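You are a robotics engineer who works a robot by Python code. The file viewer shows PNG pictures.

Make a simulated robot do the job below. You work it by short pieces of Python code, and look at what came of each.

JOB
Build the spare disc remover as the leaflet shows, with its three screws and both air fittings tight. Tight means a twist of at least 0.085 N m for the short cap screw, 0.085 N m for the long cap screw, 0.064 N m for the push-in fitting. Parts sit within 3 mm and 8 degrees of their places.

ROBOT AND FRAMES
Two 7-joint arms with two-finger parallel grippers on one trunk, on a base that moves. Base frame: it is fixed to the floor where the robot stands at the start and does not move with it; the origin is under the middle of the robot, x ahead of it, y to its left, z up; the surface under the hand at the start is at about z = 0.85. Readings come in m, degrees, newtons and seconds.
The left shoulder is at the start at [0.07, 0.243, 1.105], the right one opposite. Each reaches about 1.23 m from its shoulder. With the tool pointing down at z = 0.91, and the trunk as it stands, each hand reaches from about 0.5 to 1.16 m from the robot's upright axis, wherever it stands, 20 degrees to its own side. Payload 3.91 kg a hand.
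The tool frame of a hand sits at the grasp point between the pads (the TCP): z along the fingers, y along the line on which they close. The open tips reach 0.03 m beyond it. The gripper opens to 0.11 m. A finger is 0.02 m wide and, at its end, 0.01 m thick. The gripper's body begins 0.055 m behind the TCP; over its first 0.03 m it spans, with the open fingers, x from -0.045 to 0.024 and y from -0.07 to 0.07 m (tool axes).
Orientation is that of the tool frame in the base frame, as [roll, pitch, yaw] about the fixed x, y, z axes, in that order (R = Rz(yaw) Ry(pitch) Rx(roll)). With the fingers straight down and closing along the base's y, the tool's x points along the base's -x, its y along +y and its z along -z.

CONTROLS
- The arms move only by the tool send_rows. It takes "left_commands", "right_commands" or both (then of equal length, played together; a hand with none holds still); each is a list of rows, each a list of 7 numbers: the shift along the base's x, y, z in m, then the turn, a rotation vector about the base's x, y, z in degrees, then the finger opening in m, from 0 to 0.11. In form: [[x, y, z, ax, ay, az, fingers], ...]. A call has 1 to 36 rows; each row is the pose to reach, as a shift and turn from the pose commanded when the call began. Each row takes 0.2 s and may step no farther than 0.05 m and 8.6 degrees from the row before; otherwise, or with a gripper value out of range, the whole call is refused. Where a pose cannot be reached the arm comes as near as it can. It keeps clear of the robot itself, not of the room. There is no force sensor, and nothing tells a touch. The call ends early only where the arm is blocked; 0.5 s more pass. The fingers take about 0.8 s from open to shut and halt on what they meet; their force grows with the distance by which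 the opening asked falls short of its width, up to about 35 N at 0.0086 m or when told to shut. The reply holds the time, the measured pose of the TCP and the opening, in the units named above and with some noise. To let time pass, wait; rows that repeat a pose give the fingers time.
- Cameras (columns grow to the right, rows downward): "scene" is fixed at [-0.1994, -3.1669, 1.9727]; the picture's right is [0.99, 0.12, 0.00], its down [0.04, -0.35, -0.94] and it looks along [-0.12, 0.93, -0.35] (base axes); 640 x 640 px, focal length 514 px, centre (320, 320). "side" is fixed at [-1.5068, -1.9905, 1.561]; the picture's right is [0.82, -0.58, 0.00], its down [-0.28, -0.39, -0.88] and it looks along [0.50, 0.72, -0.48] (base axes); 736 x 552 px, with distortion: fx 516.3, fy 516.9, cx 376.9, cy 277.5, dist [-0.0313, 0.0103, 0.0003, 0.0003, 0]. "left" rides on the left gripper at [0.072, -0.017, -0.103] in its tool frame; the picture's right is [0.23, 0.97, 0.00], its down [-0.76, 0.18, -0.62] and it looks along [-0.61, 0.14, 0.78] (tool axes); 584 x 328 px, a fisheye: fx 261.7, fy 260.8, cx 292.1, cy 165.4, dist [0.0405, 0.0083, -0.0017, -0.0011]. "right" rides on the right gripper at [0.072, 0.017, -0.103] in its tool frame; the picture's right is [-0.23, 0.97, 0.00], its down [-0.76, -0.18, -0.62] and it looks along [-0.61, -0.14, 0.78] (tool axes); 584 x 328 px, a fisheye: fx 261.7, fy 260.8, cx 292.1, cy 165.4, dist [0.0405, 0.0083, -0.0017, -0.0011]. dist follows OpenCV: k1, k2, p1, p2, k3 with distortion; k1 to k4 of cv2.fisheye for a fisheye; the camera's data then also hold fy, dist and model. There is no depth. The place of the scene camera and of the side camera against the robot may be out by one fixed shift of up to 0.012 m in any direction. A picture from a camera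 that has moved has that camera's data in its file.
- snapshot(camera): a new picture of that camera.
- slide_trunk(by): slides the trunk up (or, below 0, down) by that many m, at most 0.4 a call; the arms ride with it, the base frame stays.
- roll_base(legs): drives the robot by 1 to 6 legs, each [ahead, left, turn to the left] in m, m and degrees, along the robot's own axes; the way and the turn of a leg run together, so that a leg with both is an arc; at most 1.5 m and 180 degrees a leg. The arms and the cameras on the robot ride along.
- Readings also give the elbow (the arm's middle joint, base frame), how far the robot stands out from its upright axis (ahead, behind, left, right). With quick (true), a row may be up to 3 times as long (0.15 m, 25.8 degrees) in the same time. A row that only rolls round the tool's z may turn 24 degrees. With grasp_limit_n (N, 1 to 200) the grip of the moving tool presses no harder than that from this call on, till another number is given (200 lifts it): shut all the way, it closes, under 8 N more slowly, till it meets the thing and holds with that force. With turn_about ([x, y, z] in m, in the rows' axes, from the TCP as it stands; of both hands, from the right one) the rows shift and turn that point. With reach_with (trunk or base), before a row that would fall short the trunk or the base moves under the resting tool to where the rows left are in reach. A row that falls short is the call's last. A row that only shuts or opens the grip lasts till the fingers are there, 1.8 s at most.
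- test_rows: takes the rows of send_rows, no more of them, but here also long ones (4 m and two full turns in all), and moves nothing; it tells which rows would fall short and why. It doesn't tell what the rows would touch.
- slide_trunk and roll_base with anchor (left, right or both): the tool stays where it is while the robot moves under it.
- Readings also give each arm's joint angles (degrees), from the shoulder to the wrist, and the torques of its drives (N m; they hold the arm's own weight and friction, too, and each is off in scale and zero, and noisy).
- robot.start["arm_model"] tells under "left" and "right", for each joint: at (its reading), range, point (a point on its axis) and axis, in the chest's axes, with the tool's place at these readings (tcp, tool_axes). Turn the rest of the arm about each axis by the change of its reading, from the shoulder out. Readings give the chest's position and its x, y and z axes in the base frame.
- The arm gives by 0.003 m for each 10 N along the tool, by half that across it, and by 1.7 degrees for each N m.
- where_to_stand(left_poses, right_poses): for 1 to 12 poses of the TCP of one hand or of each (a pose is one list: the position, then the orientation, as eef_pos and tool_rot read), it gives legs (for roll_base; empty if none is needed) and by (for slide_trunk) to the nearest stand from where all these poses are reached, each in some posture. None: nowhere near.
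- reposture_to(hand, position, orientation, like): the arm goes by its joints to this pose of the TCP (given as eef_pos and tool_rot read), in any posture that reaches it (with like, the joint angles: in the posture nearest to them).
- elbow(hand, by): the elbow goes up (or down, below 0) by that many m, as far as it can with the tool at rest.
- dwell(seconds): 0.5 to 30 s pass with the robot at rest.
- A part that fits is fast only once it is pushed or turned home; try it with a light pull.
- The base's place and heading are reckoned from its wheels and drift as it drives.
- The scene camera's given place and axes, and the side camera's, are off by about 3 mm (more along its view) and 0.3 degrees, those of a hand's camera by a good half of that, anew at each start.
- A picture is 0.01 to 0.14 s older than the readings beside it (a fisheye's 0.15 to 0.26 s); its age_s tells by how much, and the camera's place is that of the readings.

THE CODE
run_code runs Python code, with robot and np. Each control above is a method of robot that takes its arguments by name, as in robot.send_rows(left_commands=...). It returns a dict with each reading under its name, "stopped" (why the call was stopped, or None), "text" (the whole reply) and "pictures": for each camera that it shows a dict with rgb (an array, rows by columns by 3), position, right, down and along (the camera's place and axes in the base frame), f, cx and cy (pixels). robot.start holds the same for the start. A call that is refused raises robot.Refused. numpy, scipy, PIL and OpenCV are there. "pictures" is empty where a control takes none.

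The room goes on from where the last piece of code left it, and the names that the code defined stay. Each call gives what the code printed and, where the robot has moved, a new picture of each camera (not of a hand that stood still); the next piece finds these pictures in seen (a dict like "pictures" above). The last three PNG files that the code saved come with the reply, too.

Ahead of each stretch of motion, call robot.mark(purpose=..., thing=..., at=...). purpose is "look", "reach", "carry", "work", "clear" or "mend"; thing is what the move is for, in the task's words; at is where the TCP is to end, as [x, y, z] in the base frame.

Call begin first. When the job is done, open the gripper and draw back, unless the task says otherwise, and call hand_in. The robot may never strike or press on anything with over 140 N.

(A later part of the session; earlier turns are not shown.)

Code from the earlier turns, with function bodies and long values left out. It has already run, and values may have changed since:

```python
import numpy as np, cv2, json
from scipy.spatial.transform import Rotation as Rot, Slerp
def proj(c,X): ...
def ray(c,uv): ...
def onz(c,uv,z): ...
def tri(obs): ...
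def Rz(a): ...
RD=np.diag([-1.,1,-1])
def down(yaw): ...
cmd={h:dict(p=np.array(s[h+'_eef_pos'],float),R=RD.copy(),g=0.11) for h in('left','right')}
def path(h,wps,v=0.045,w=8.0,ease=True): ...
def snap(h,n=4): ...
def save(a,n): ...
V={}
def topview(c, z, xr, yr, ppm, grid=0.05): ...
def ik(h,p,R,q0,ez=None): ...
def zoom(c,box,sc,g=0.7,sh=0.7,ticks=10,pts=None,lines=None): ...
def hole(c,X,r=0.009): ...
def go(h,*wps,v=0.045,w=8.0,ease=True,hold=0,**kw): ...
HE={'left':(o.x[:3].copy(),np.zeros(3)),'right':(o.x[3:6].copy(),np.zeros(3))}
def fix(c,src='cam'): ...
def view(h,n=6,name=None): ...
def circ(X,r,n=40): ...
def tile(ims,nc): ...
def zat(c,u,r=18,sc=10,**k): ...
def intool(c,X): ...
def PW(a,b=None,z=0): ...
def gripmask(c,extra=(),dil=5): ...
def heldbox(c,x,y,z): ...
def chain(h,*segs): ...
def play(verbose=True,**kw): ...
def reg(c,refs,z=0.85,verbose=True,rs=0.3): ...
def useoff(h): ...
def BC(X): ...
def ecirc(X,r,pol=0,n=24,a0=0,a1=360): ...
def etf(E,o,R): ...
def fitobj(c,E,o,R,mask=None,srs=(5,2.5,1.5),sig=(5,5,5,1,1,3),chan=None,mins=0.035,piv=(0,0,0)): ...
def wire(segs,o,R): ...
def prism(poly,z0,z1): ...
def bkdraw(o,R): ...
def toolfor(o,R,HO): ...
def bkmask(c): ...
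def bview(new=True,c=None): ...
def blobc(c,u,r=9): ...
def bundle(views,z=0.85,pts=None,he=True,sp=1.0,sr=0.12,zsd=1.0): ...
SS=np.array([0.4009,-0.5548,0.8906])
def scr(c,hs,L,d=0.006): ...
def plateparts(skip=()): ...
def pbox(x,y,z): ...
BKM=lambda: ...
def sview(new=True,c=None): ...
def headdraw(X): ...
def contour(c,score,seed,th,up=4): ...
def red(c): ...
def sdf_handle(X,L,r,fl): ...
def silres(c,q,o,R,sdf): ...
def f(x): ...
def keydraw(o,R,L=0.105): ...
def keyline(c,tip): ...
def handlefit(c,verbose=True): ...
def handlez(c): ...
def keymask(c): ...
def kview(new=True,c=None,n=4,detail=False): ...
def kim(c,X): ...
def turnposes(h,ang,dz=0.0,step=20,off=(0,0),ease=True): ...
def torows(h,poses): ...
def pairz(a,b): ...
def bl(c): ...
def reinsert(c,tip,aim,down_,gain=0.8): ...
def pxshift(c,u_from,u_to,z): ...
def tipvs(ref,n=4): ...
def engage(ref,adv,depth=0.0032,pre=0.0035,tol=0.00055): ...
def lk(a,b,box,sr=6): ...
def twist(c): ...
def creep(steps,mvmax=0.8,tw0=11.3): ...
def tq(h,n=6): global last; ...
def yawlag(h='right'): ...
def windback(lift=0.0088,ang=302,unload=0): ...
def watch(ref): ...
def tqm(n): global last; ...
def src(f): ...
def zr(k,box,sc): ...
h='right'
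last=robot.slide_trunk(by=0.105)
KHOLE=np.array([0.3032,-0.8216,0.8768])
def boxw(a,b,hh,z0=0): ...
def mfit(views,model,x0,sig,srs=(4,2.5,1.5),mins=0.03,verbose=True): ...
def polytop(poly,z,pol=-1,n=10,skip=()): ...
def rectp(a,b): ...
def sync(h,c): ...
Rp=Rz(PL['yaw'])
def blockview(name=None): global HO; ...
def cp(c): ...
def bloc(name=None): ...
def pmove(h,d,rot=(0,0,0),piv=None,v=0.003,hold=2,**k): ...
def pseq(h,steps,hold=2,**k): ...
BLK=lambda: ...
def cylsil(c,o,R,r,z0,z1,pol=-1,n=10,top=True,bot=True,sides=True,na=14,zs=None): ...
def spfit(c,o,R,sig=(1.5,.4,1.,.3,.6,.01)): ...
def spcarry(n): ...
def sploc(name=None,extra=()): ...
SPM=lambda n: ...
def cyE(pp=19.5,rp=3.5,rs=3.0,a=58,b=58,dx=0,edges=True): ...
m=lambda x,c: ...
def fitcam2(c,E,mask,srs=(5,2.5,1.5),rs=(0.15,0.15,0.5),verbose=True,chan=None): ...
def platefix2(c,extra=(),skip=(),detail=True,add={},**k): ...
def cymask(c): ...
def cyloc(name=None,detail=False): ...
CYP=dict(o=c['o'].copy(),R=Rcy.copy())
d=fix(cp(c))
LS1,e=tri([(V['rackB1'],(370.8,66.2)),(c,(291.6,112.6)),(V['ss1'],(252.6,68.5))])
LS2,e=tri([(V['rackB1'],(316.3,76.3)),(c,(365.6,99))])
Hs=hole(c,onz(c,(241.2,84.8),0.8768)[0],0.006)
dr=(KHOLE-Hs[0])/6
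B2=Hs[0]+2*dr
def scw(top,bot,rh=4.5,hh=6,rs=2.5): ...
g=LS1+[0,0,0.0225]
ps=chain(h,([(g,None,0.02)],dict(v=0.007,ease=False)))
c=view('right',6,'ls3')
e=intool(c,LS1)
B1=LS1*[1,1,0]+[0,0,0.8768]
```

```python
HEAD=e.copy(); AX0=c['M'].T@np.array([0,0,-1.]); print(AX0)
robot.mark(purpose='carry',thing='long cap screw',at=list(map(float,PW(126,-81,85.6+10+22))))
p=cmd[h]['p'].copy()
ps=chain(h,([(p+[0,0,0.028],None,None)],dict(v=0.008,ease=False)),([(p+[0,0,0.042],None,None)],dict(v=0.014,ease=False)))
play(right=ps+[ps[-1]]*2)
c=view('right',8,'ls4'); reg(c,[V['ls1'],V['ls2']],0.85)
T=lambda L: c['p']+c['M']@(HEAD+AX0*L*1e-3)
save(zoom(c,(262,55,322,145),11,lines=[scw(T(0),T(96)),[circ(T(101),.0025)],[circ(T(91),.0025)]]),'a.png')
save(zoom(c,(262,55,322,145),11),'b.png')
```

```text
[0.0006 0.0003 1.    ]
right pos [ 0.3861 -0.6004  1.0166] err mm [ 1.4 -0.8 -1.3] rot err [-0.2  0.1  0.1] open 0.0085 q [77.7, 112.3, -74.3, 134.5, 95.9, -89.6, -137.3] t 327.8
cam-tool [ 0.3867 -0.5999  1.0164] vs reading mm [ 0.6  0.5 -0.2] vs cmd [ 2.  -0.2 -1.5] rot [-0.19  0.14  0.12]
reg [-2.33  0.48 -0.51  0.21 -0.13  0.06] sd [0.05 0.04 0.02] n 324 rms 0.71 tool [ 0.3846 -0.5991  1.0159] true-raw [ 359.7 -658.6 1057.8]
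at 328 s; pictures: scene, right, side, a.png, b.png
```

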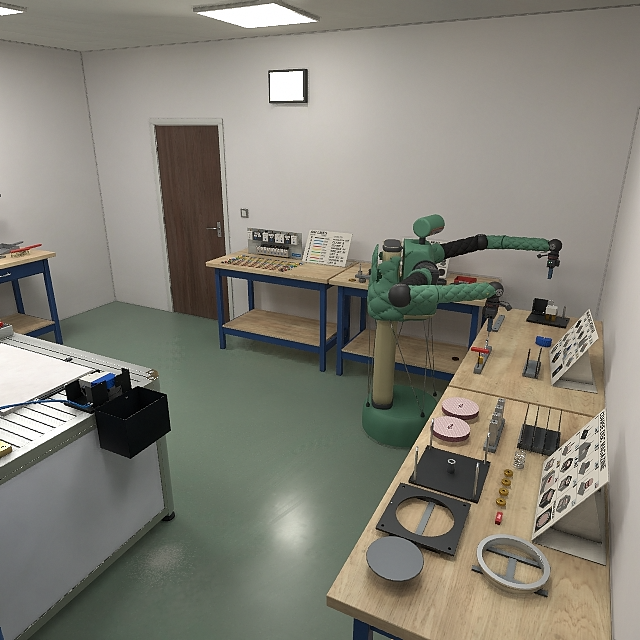

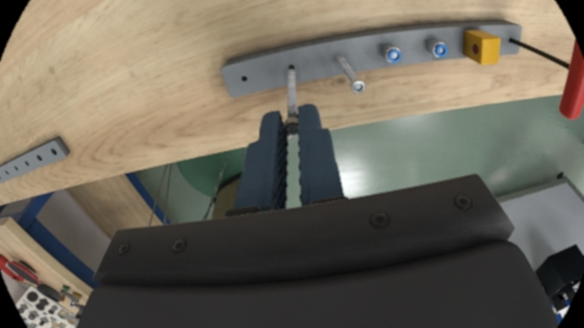

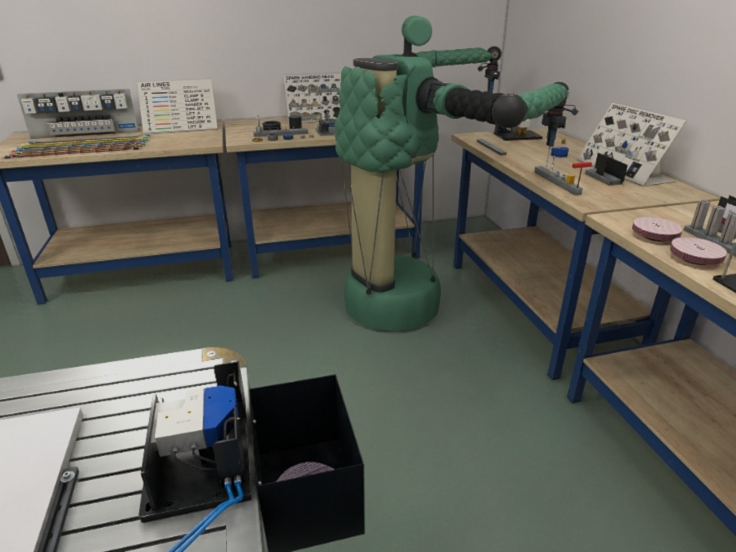

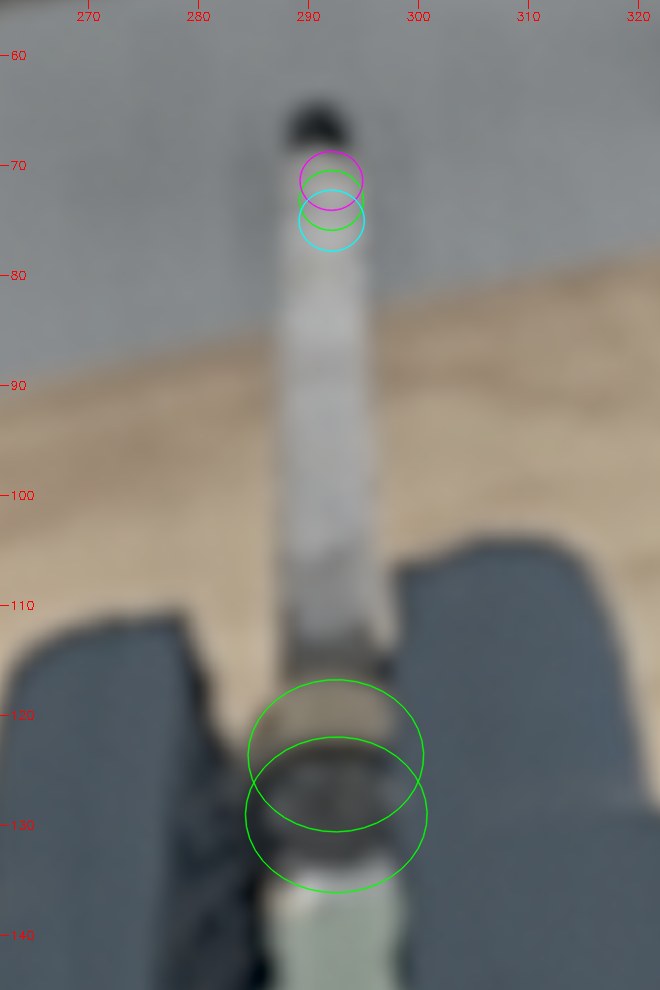

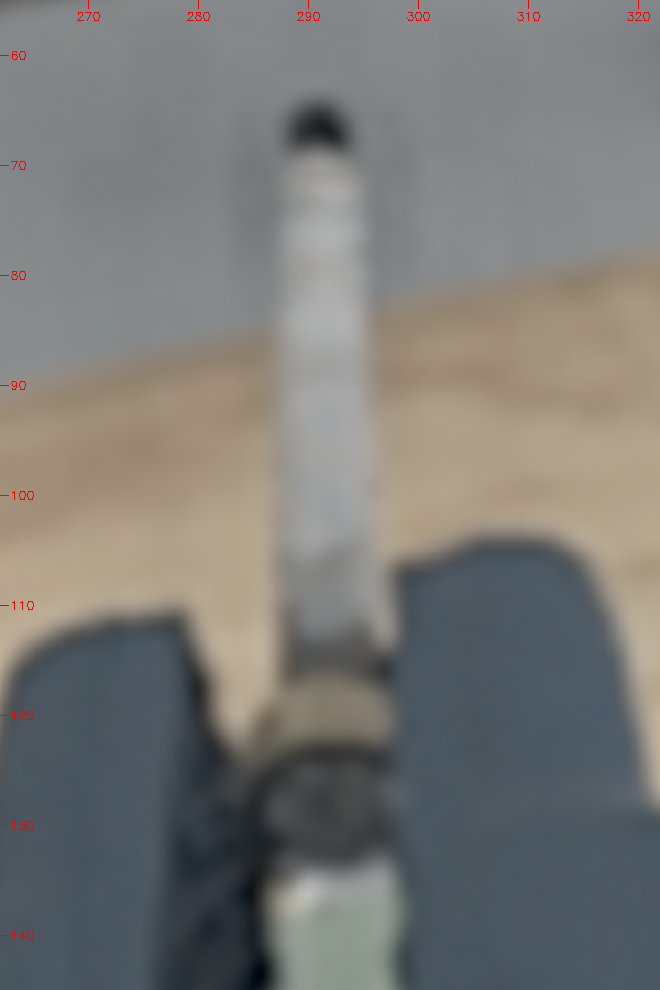

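```python
LL=101.0
def tipfrom(c,uv,z,r=0.0026):
    """centre of the tip (tool axes) from the pixel of its near edge, at tool height z"""
    d=ray(c,uv)[0]@c['M']; o=HE[c['h']][0]; X=o+d*(z-o[2])/d[2]; n=(o-X)[:2]; X[:2]-=n/np.linalg.norm(n)*r; return X
LT=tipfrom(c,(291.2,68.2),HEAD[2]+LL*1e-3); print(LT*1e3)
useoff(h); p=cmd[h]['p'].copy(); Ry=down(214)
def CW(x,y,z=0): return CYP['o']+Rp@np.array([x,y,z])*1e-3
tp=CW(18,0,7)-Ry@LT
ps=chain(h,([(p+[0.012,0.015,0.05],Rz(3)@cmd[h]['R'],None),(p+[0.07,0.09,0.09],Rz(10)@cmd[h]['R'],None),(tp+Rp@[-0.005,-0.05,0.03],Ry,None),(tp+[0,0,0.014],None,None)],dict(v=0.04)),([(tp,None,None)],dict(v=0.014,ease=False)))
r=robot.test_rows(right_commands=torows(h,ps)); print(r['text'][:300], len(ps))
def cyfix(c,extra=(),skip=(),edges=True,**k):
    """put the camera in the frame of the seated cylinder (and plate)"""
    hs={'s1':ecirc((-18,0,0),2.94,1,16),'s2':ecirc((18,0,0),2.94,1,16),'pf':ecirc((0,19.1,0),3.44,1,16),'pr':ecirc((0,-19.9,0),3.44,1,16)}
    add={'c'+n:etf(v,CYP['o'],Rp) for n,v in hs.items() if n not in skip}
    if edges: add['top']=etf(polytop([(x_,y_-0.42) for x_,y_ in rectp(57.86,57.63)],0,-1,10),CYP['o'],Rp)
    E=np.vstack(list(add.values())); res=fitcam2(c,E,gripmask(c,extra,dil=3),**k); i=0
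    for n,v in add.items():
        r=res[i:i+len(v)]; i+=len(v)
        if np.isfinite(r).any(): print(' ',n,np.isfinite(r).sum(),np.round(np.nanmedian(r),2),np.round(np.nanstd(r),2),end=';')
    print(); return c
def CC(X): return (np.array(X)-CYP['o'])@Rp*1e3
def scmask(c): return [heldbox(c,(-.004,.004),(-.004,.004),(.02,LT[2]))]
if 'every row' in r['text']:
    play(right=ps+[ps[-1]]*2)
    c=view('right',8,'ls5'); cyfix(c,scmask(c))
    tip=c['p']+c['M']@LT; print('tip',CC(tip),'tilt',c['M'][:,2]@Rp)
    save(zoom(c,(245,25,345,145),8,lines=[scw(c['p']+c['M']@HEAD,tip),[circ(CW(x_,y_),.003) for x_,y_ in((18,0),(-18,0),(0,19.1),(0,-19.9))]]),'a.png')
    save(zoom(c,(272,55,312,95),20),'b.png')
```

```text
[  0.8888  -0.3115 123.1124]
every row is in reach 23
right pos [ 0.8779 -0.0587  1.0802] err mm [-1.7 -3.3  0.4] rot err [-0.   0.2 -0. ] open 0.0001 q [91.8, 26.8, -79.6, 84.0, 90.0, -100.9, -156.6] t 333.5
cam-tool [ 0.8791 -0.058   1.0793] vs reading mm [ 1.2  0.7 -0.9] vs cmd [-0.5 -2.6 -0.5] rot [0.   0.21 0.08]
fit [-1.75  1.54 -1.78  0.01  0.01  0.08] sd [0.74 0.83 1.35 0.15 0.15 0.38] n 72 med 0.19 out 3
  cs1 16 0.24 0.18;  cs2 8 0.4 0.18;  cpf 16 0.29 0.31;  top 32 -0.02 0.21;
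tip [15.969  -2.1241  4.7186] tilt [-0.0036 -0.0014 -1.    ]
at 334 s; pictures: scene, right, side, a.png, b.png
```

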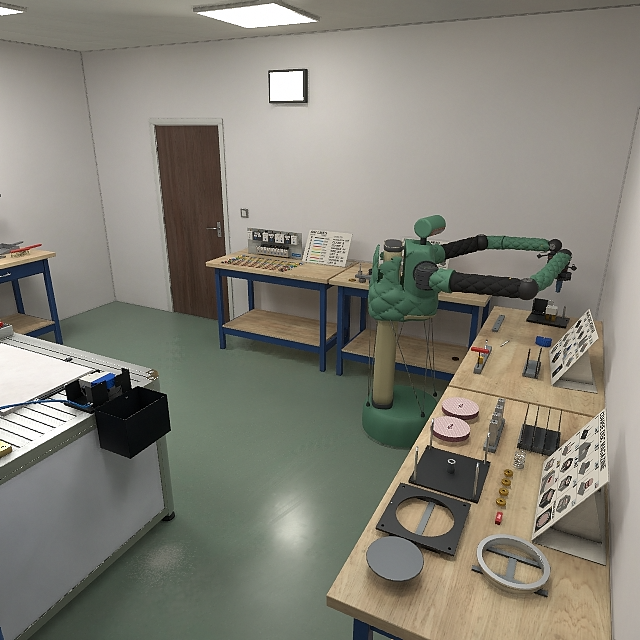

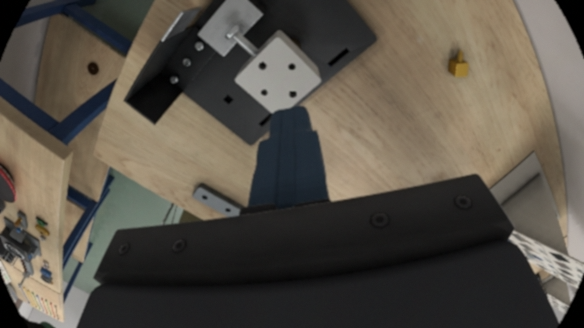

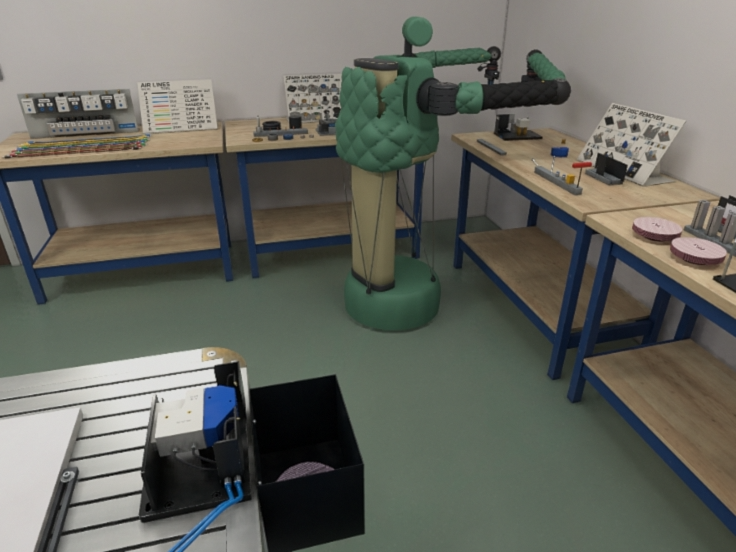

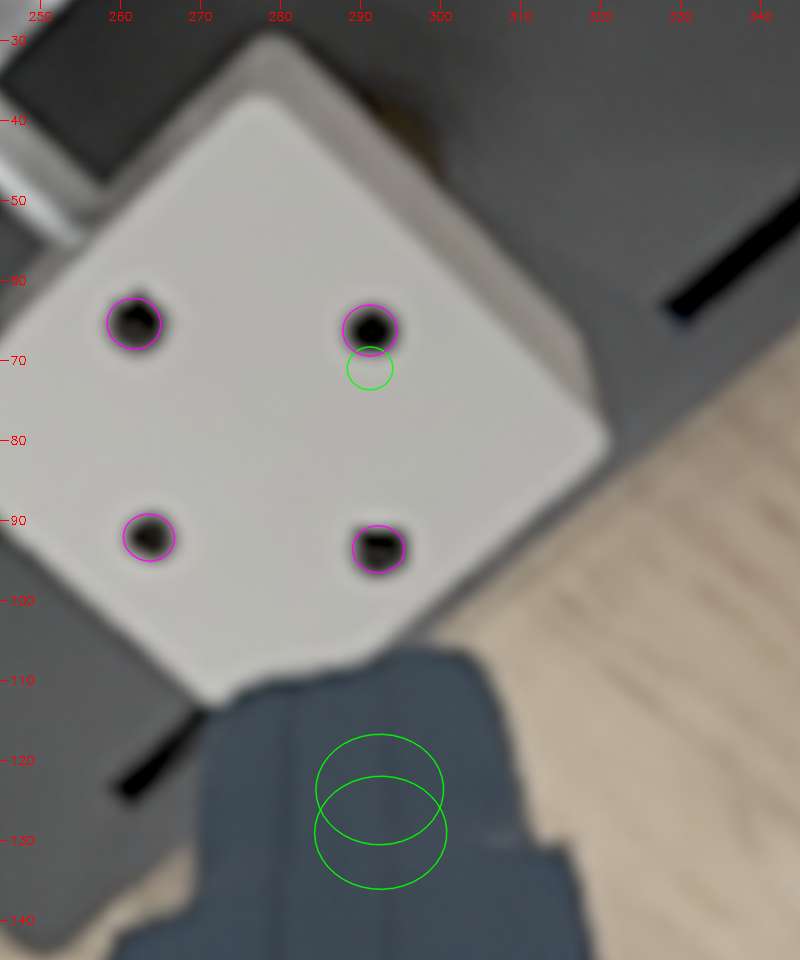

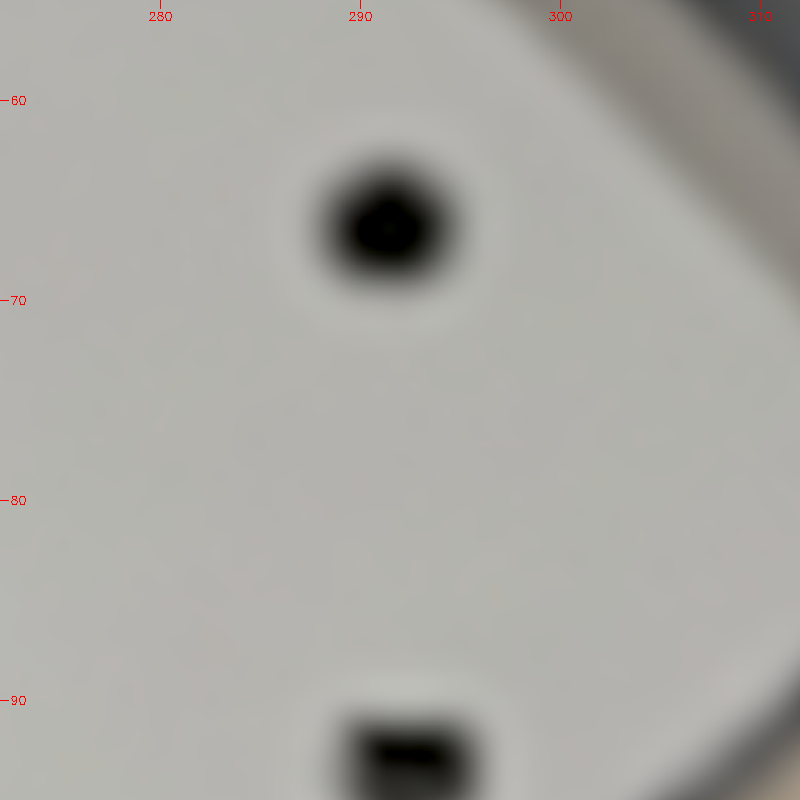

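```python
V['cyTop']=V['ls5']
s1=snap('scene',10); s2=snap('side',10)
save(tile([zoom(s1,(470,320,550,380),8),zoom(s2,(510,140,590,200),8)],2),'a.png')
print(onz(s1,[(500,346),(508,340)],0.853),onz(s2,[(533,160),(538,166)],0.853))
```

```text
[[ 0.4559 -0.4946  0.853 ]
 [ 0.5172 -0.4023  0.853 ]] [[ 0.5684 -0.3808  0.853 ]
 [ 0.5065 -0.4628  0.853 ]]
at 334 s; pictures: a.png
```

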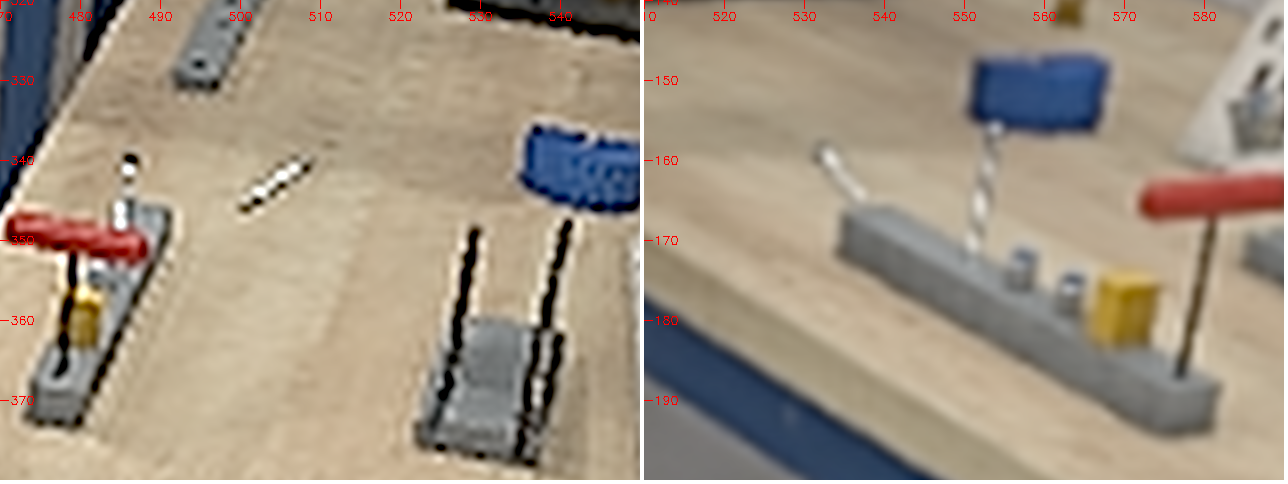

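```python
print(tri([(s1,(509,340)),(s2,(532.3,158.5))]))
useoff(h); p=cmd[h]['p'].copy(); hov=np.array([0.505,-0.44,0.955]); R57=down(57)
robot.mark(purpose='mend',thing='long cap screw',at=[0.5,-0.445,0.881])
ps=chain(h,([(p+[-0.04,-0.05,0],down(195),0.01),((0.68,-0.26,1.05),down(130),0.024),(hov+[0.02,0.02,0.03],R57,None),(hov,None,None)],dict(v=0.044)))
r=robot.test_rows(right_commands=torows(h,ps)); print(r['text'][:300], len(ps))
if 'every row' in r['text']:
    play(right=ps+[ps[-1]]*2)
    c=view('right',8,'f1')
    save(topview(c,0.853,(0.42,0.58),(-0.53,-0.36),5000,0.02),'a.png')
```

```text
(array([ 0.5181, -0.4174,  0.8684]), [array([ 0.1, -1.5]), array([0.2, 1.7])])
every row is in reach 22
right pos [ 0.5053 -0.4405  0.9555] err mm [ 0.3 -0.5  0.5] rot err [-0.  -0.   0.1] open 0.024 q [77.3, 87.4, -78.9, 134.9, 88.1, -89.0, -9.6] t 339.2
cam-tool [ 0.5045 -0.4403  0.9558] vs reading mm [-0.8  0.2  0.3] vs cmd [-0.5 -0.3  0.8] rot [-0.02  0.07  0.1 ]
at 339 s; pictures: scene, right, side, a.png
```

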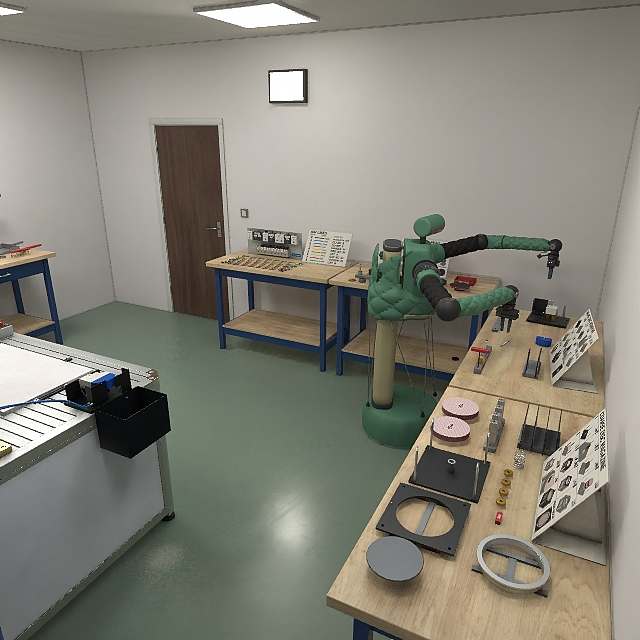

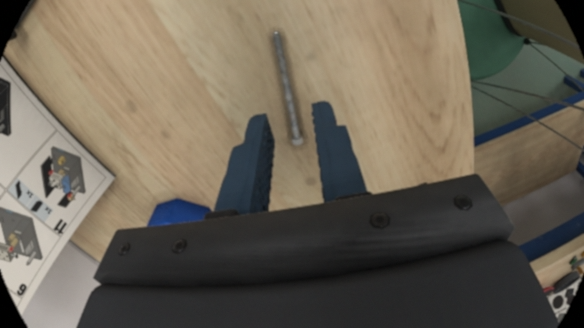

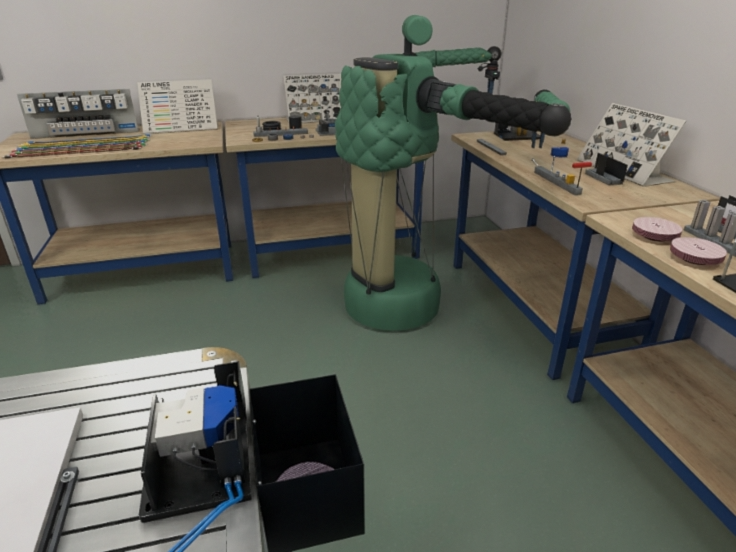

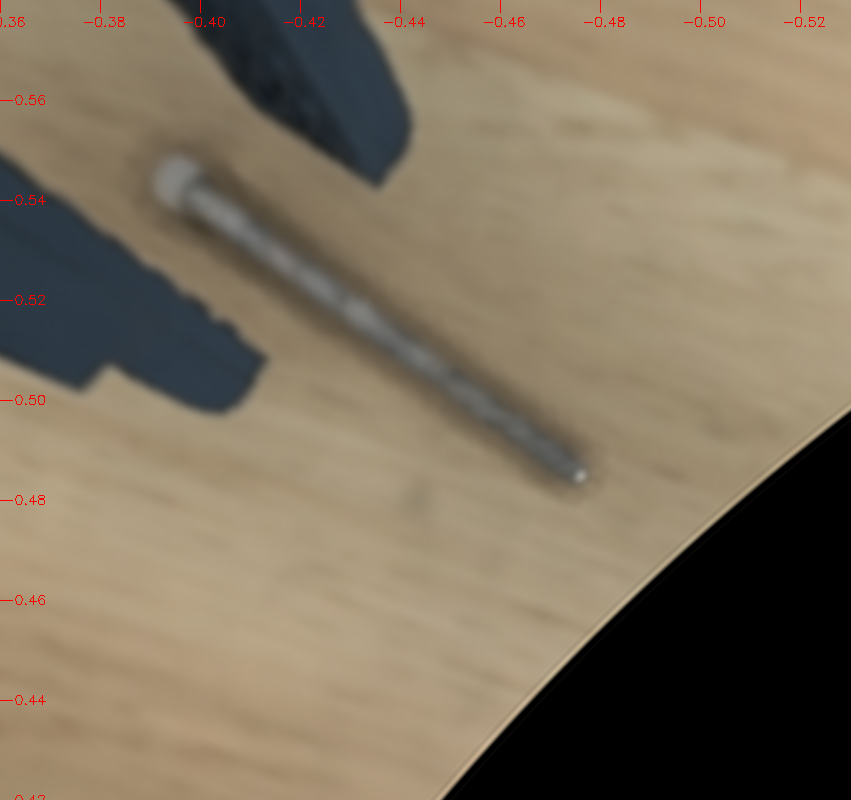

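```python
c=V['f1']
for k in ['ls1','ls4','bl1','cy1','ss1','rackB1','r1']:
    d=fix(cp(c)); print(k,end=' '); reg(d,[V[k]],0.85)
c=fix(c)
save(tile([zoom(c,(262,22,312,90),12),zoom(c,(272,90,322,158),12)],2),'a.png')
```

```text
ls1 reg [-0.05  0.02 -1.34  0.26 -0.24 -0.05] sd [0.31 0.23 0.2 ] n 46 rms 0.6 tool [ 0.5049 -0.4399  0.9549] true-raw [ 360.4 -658.2 1059.7]
ls4 reg [-0.1   0.23 -1.32  0.22 -0.25 -0.04] sd [0.28 0.19 0.23] n 54 rms 0.61 tool [ 0.5049 -0.4397  0.9549] true-raw [ 360.4 -658.  1059.7]
bl1 reg [ 0.69  0.86  0.32 -0.01  0.05 -0.11] sd [0.26 0.51 0.53] n 45 rms 0.86 tool [ 0.5052 -0.4396  0.9561] true-raw [ 360.7 -657.9 1060.9]
cy1 reg [ 0.06 -0.26  0.56  0.16  0.    0.09] sd [0.09 0.23 0.25] n 67 rms 0.69 tool [ 0.5044 -0.4402  0.9565] true-raw [ 359.9 -658.5 1061.3]
ss1 reg [ 0.6   0.69 -0.98 -0.1  -0.08 -0.1 ] sd [0.27 0.43 0.54] n 39 rms 0.57 tool [ 0.5053 -0.4399  0.9548] true-raw [ 360.8 -658.2 1059.6]
rackB1 reg [-0.43  0.72 -0.85  0.03 -0.31 -0.1 ] sd [0.66 0.26 0.31] n 33 rms 0.69 tool [ 0.5047 -0.4396  0.9553] true-raw [ 360.2 -657.9 1060.1]
r1 reg [ 0.55  0.57  0.7   0.03  0.09 -0.05] sd [0.25 0.55 0.43] n 47 rms 0.71 tool [ 0.5049 -0.4397  0.9565] true-raw [ 360.4 -658.  1061.3]
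at 339 s; pictures: a.png
```

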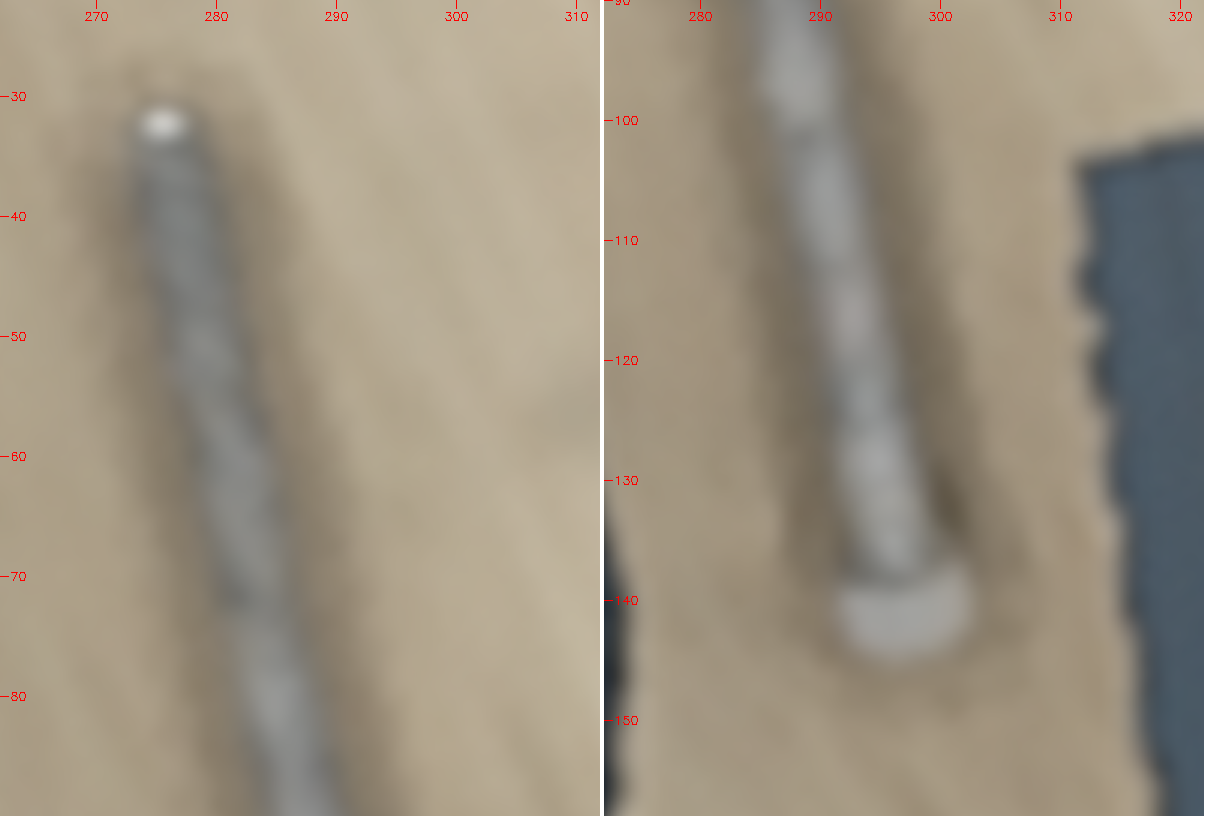

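```python
reg(c,[V[k] for k in ['ls4','bl1','cy1','ss1','r1']],0.85)
ZBN=0.8495
Tp=onz(c,(275.4,30.5),ZBN+0.0027)[0]; Hd=onz(c,(296.8,145.2),ZBN+0.0045+0.0037)[0]
ax=(Hd-Tp)*[1,1,0]; Ls=np.linalg.norm(ax); ax/=Ls; yw=np.degrees(np.arctan2(ax[1],ax[0])); print(Tp,Hd,Ls,yw)
GP=Hd-ax*0.048; GP[2]=ZBN+0.030; Rg=down(yw)
def Ry_(a): return Rot.from_euler('y',a,degrees=True).as_matrix()
def handover(psi,th,P):
    Rr=Rz(psi)@Ry_(-th)@RD; Rl=Rz(psi)@Ry_(90-th)@RD
    head=P+Rr@np.array([-0.048,0,0.0262]); return Rr,Rl,head
for psi,th,P in [(80,72,np.array([0.56,-0.27,0.99])),(85,72,np.array([0.55,-0.31,0.99]))]:
    Rr,Rl,head=handover(psi,th,P); pl=head-Rl[:,2]*0.007
    qr=ik('right',P,Rr,np.array([77,87,-79,125,30,-50,-10.])); ql=ik('left',pl,Rl,np.array([90,20,-90,90,-85,85,0.])); print(psi,th,qr,ql)
    rp=chain('right',([(GP,Rg,None),(GP+[0,0,0.04],None,None),(P,Rr,None)],dict(v=0.05,w=12)))
    lp=chain('left',([(pl-Rl[:,2]*0.05,Rl,None),(pl,None,None)],dict(v=0.08,w=14)))
    n=len(rp)+len(lp); rp2=rp+[rp[-1]]*len(lp); lp2=[(cmd['left']['p'],cmd['left']['R'],cmd['left']['g'])]*len(rp)+lp
    print(n,robot.test_rows(right_commands=torows('right',rp2),left_commands=torows('left',lp2))['text'][:600])
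```

```text
reg [ 0.4   0.97 -0.34 -0.06 -0.07 -0.1 ] sd [0.04 0.06 0.03] n 252 rms 1.18 tool [ 0.5051 -0.4395  0.9555] true-raw [ 360.6 -657.8 1060.3]
[ 0.4847 -0.4763  0.8522] [ 0.5461 -0.3938  0.8577] 0.10288057431026194 53.31950163661627
80 72 (array([ 52.6,  83.6, -65.7, 129. , 148.5, -35.4, -77.5]), np.float64(0.0), array([ 0.1548, -0.7727,  1.1221])) (array([ 89.9,  12.4, -84.4, 110. , -87.4,  77.5,  -2.4]), np.float64(0.0), array([0.6071, 0.3263, 1.1659]))
20 every row is in reach
85 72 (array([ 62.4,  86.7, -76.1, 126. , 155.4, -44.2, -86.3]), np.float64(0.0), array([ 0.135 , -0.7768,  1.1435])) (array([ 90.4,   8.1, -85. , 108.4, -89.6,  77. ,   5.5]), np.float64(0.0), array([0.6116, 0.286 , 1.171 ]))
20 every row is in reach
at 339 s; pictures: scene, side
```

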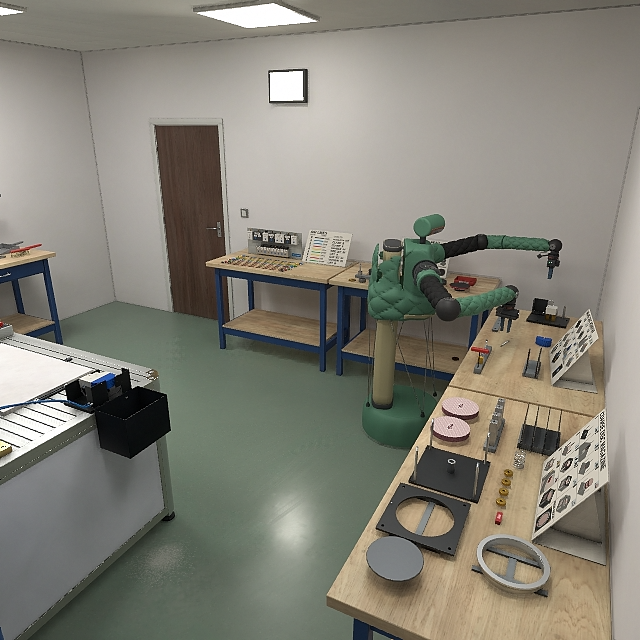

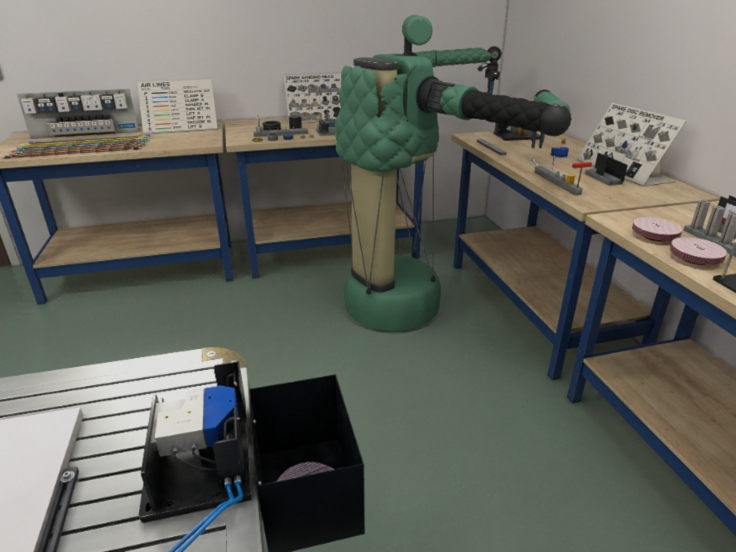

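```python
sync(h,c)
ps=chain(h,([(GP+[0,0,0.03],Rg,0.02)],dict(v=0.022,ease=False)),([(GP+[0,0,0.005],Rg,0.018)],dict(v=0.01,ease=False)))
play(right=ps+[ps[-1]]*2)
c=view('right',6,'f2'); reg(c,[V['f1']],ZBN); print('GP in tool',intool(c,GP)*1e3,'tip',intool(c,Tp)*1e3,'head',intool(c,Hd)*1e3,last['right_joint torques'])
save(zoom(c,(240,20,360,200),5,lines=[np.linspace(Tp,Hd,10)]),'a.png')
```

```text
right pos [ 0.517  -0.4329  0.8843] err mm [-0.5 -0.6 -0.2] rot err [-0.1 -0.1  0.3] open 0.018 q [71.4, 84.7, -82.0, 133.0, 81.0, -83.3, -4.8] t 341.2
cam-tool [ 0.5179 -0.4322  0.8839] vs reading mm [ 0.9  0.7 -0.4] vs cmd [ 0.4  0.1 -0.6] rot [-0.2   0.07  0.14]
reg [-0.78  1.03  0.03 -0.04 -0.1  -0.02] sd [0.04 0.06 0.03] n 82 rms 0.68 tool [ 0.5173 -0.4313  0.884 ] true-raw [ 360.4 -656.8 1059.7]
GP in tool [ 0.7279 -0.7241  4.4602] tip [55.5249 -0.5288 31.9268] head [-47.3382  -0.7601  26.114 ] [20.21, 11.29, 14.26, 3.26, 0.49, -0.02, 0.0]
at 341 s; pictures: scene, right, side, a.png
```

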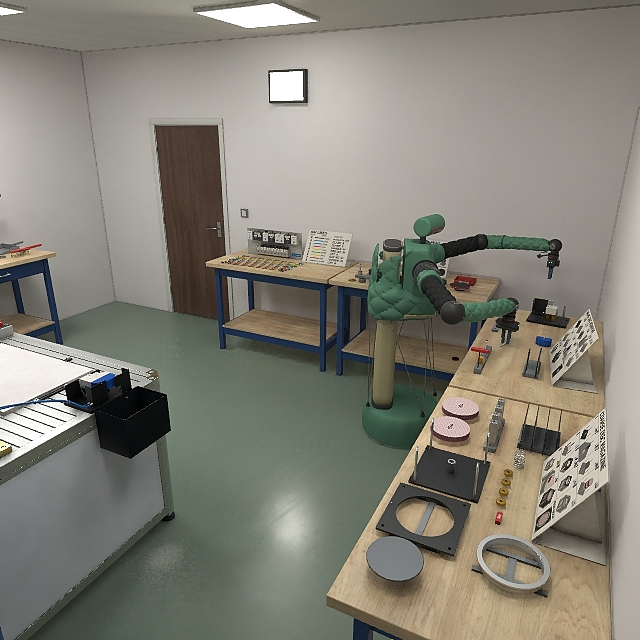

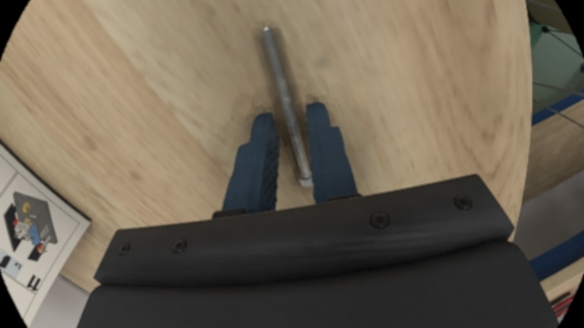

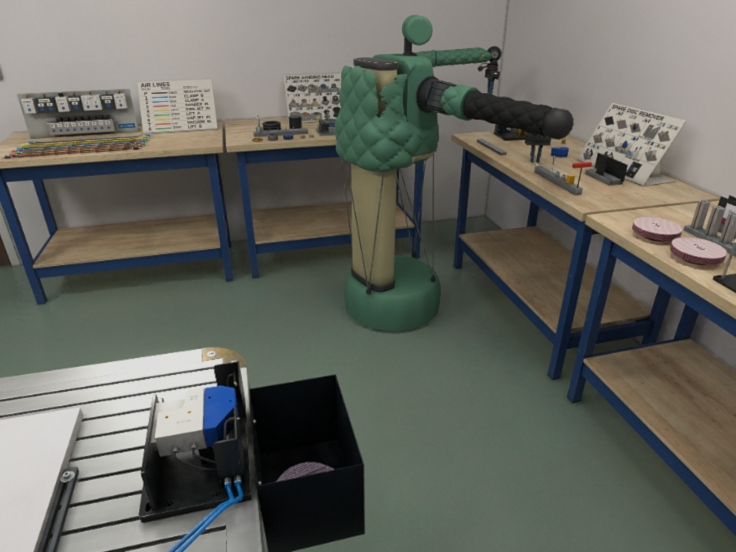

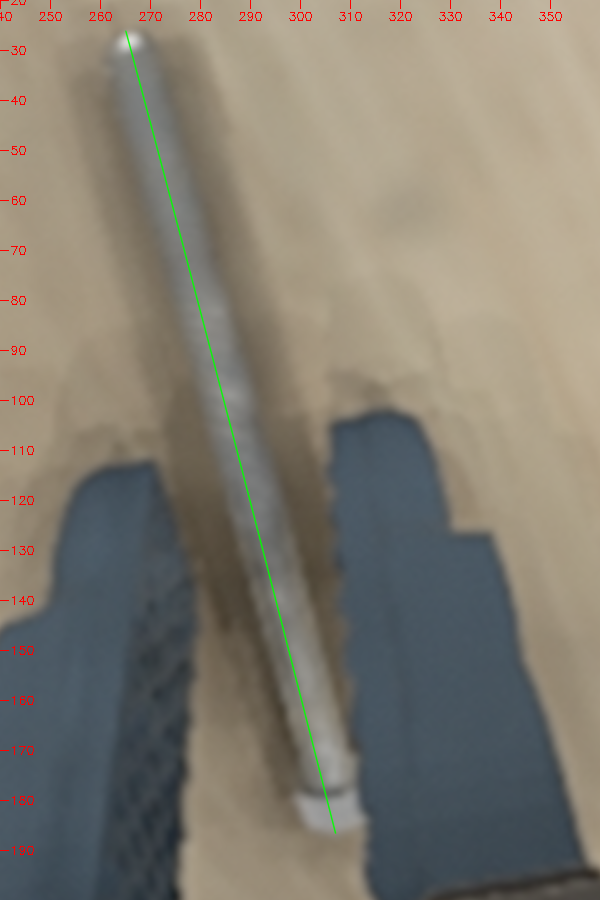

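```python
p=cmd[h]['p']+c['M']@np.array([0,-0.0006,0])
go(h,(p+[0,0,-0.0058],None,0.014),v=0.002,ease=False,hold=2)
c=view('right',5,'f3'); reg(c,[V['f1'],V['f2']],ZBN); print('GP in tool',intool(c,GP)*1e3,last['right_joint torques'])
```

```text
right pos [ 0.518  -0.4335  0.8812] err mm [ 0.  -0.8  2.5] rot err [ 0.1 -0.1  0.3] open 0.0141 q [70.9, 84.8, -82.2, 132.8, 80.7, -82.7, -5.0] t 342.3
cam-tool [ 0.5174 -0.4344  0.8807] vs reading mm [-0.6 -0.9 -0.5] vs cmd [-0.6 -1.7  2. ] rot [ 0.06 -0.    0.2 ]
reg [-0.28  2.25 -1.31 -0.17  0.02 -0.08] sd [0.03 0.04 0.02] n 157 rms 0.73 tool [ 0.5171 -0.4325  0.8793] true-raw [ 359.8 -657.7 1060.9]
GP in tool [-0.3746 -0.1474 -0.2196] [18.27, 11.97, 11.85, 3.27, 0.68, 0.04, -0.13]
at 342 s; pictures: scene, right, side
```

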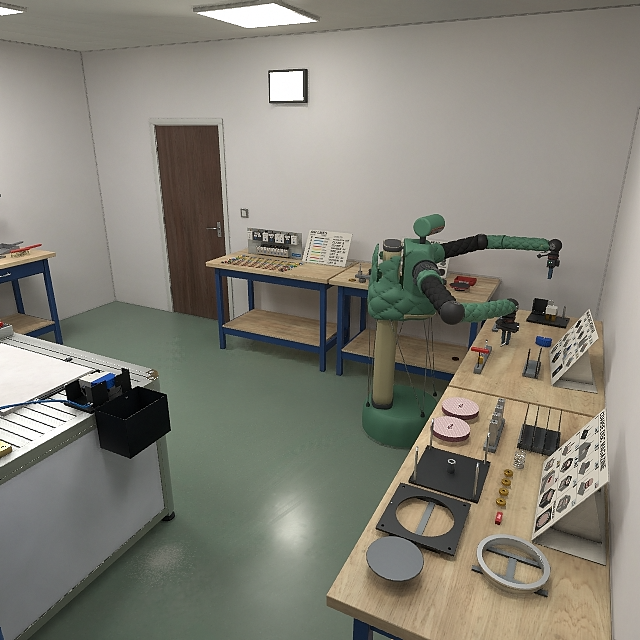

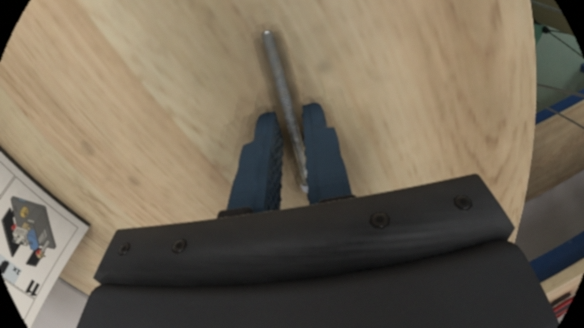

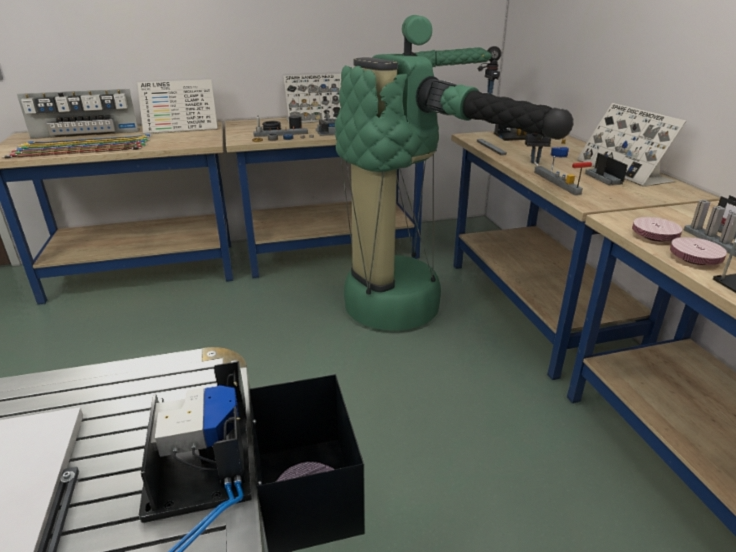

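```python
go(h,(cmd[h]['p']+[0,0,0.0006],None,0.0),hold=2,grasp_limit_n=20)
c0=view('right',5,'f4')
def smooth(h,wps,n):
    """minimum-jerk timing along the polyline through wps, n rows"""
    dense=path(h,wps,v=0.001,w=0.3,ease=False); c=cmd[h]; dense=[(c['p'],c['R'],c['g'])]+dense
    P=np.array([d[0] for d in dense]); k=min(12,len(dense)//8)
    t=np.arange(1,n+1)/n; s=(t-np.sin(2*np.pi*t)/(2*np.pi))*0.6+0.4*(3*t*t-2*t**3); out=[]
    if k>1:
        Pp=np.vstack([2*P[0]-P[k:0:-1],P,2*P[-1]-P[-2:-k-2:-1]]); ker=np.ones(2*k+1)/(2*k+1); P=np.stack([np.convolve(Pp[:,i],ker,'valid') for i in range(3)],1)
    for u in s*(len(dense)-1):
        i=min(int(u),len(dense)-2); f=u-i; a,b=dense[i],dense[i+1]
        out.append((P[i]*(1-f)+P[i+1]*f,Rot.from_rotvec(Rot.from_matrix(b[1]@a[1].T).as_rotvec()*f).as_matrix()@a[1],a[2] if a[2]==b[2] else a[2]*(1-f)+b[2]*f))
    return out
ps=smooth(h,[(cmd[h]['p']+[0,0,0.025],None,None)],7); play(right=ps+[ps[-1]])
c=view('right',5,'f5')
save(tile([zoom(c0,(245,15,335,150),7),zoom(c,(245,15,335,150),7)],2),'a.png')
```

```text
right pos [ 0.5182 -0.4337  0.8812] err mm [ 0.2 -1.   1.9] rot err [ 0.1 -0.1  0.3] open 0.0036 q [70.9, 84.8, -82.2, 132.7, 80.7, -82.7, -5.1] t 343.7
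cam-tool [ 0.5177 -0.4346  0.8807] vs reading mm [-0.5 -0.9 -0.5] vs cmd [-0.3 -1.9  1.4] rot [0.11 0.   0.22]
right pos [ 0.5166 -0.4334  0.9042] err mm [-1.4 -0.7 -0.1] rot err [-0.   0.1  0.2] open 0.0036 q [72.2, 85.2, -80.3, 133.3, 83.1, -84.9, -5.2] t 345.8
cam-tool [ 0.5165 -0.433   0.9034] vs reading mm [-0.1  0.4 -0.8] vs cmd [-1.5 -0.3 -0.9] rot [0.17 0.09 0.16]
at 346 s; pictures: scene, right, side, a.png
```

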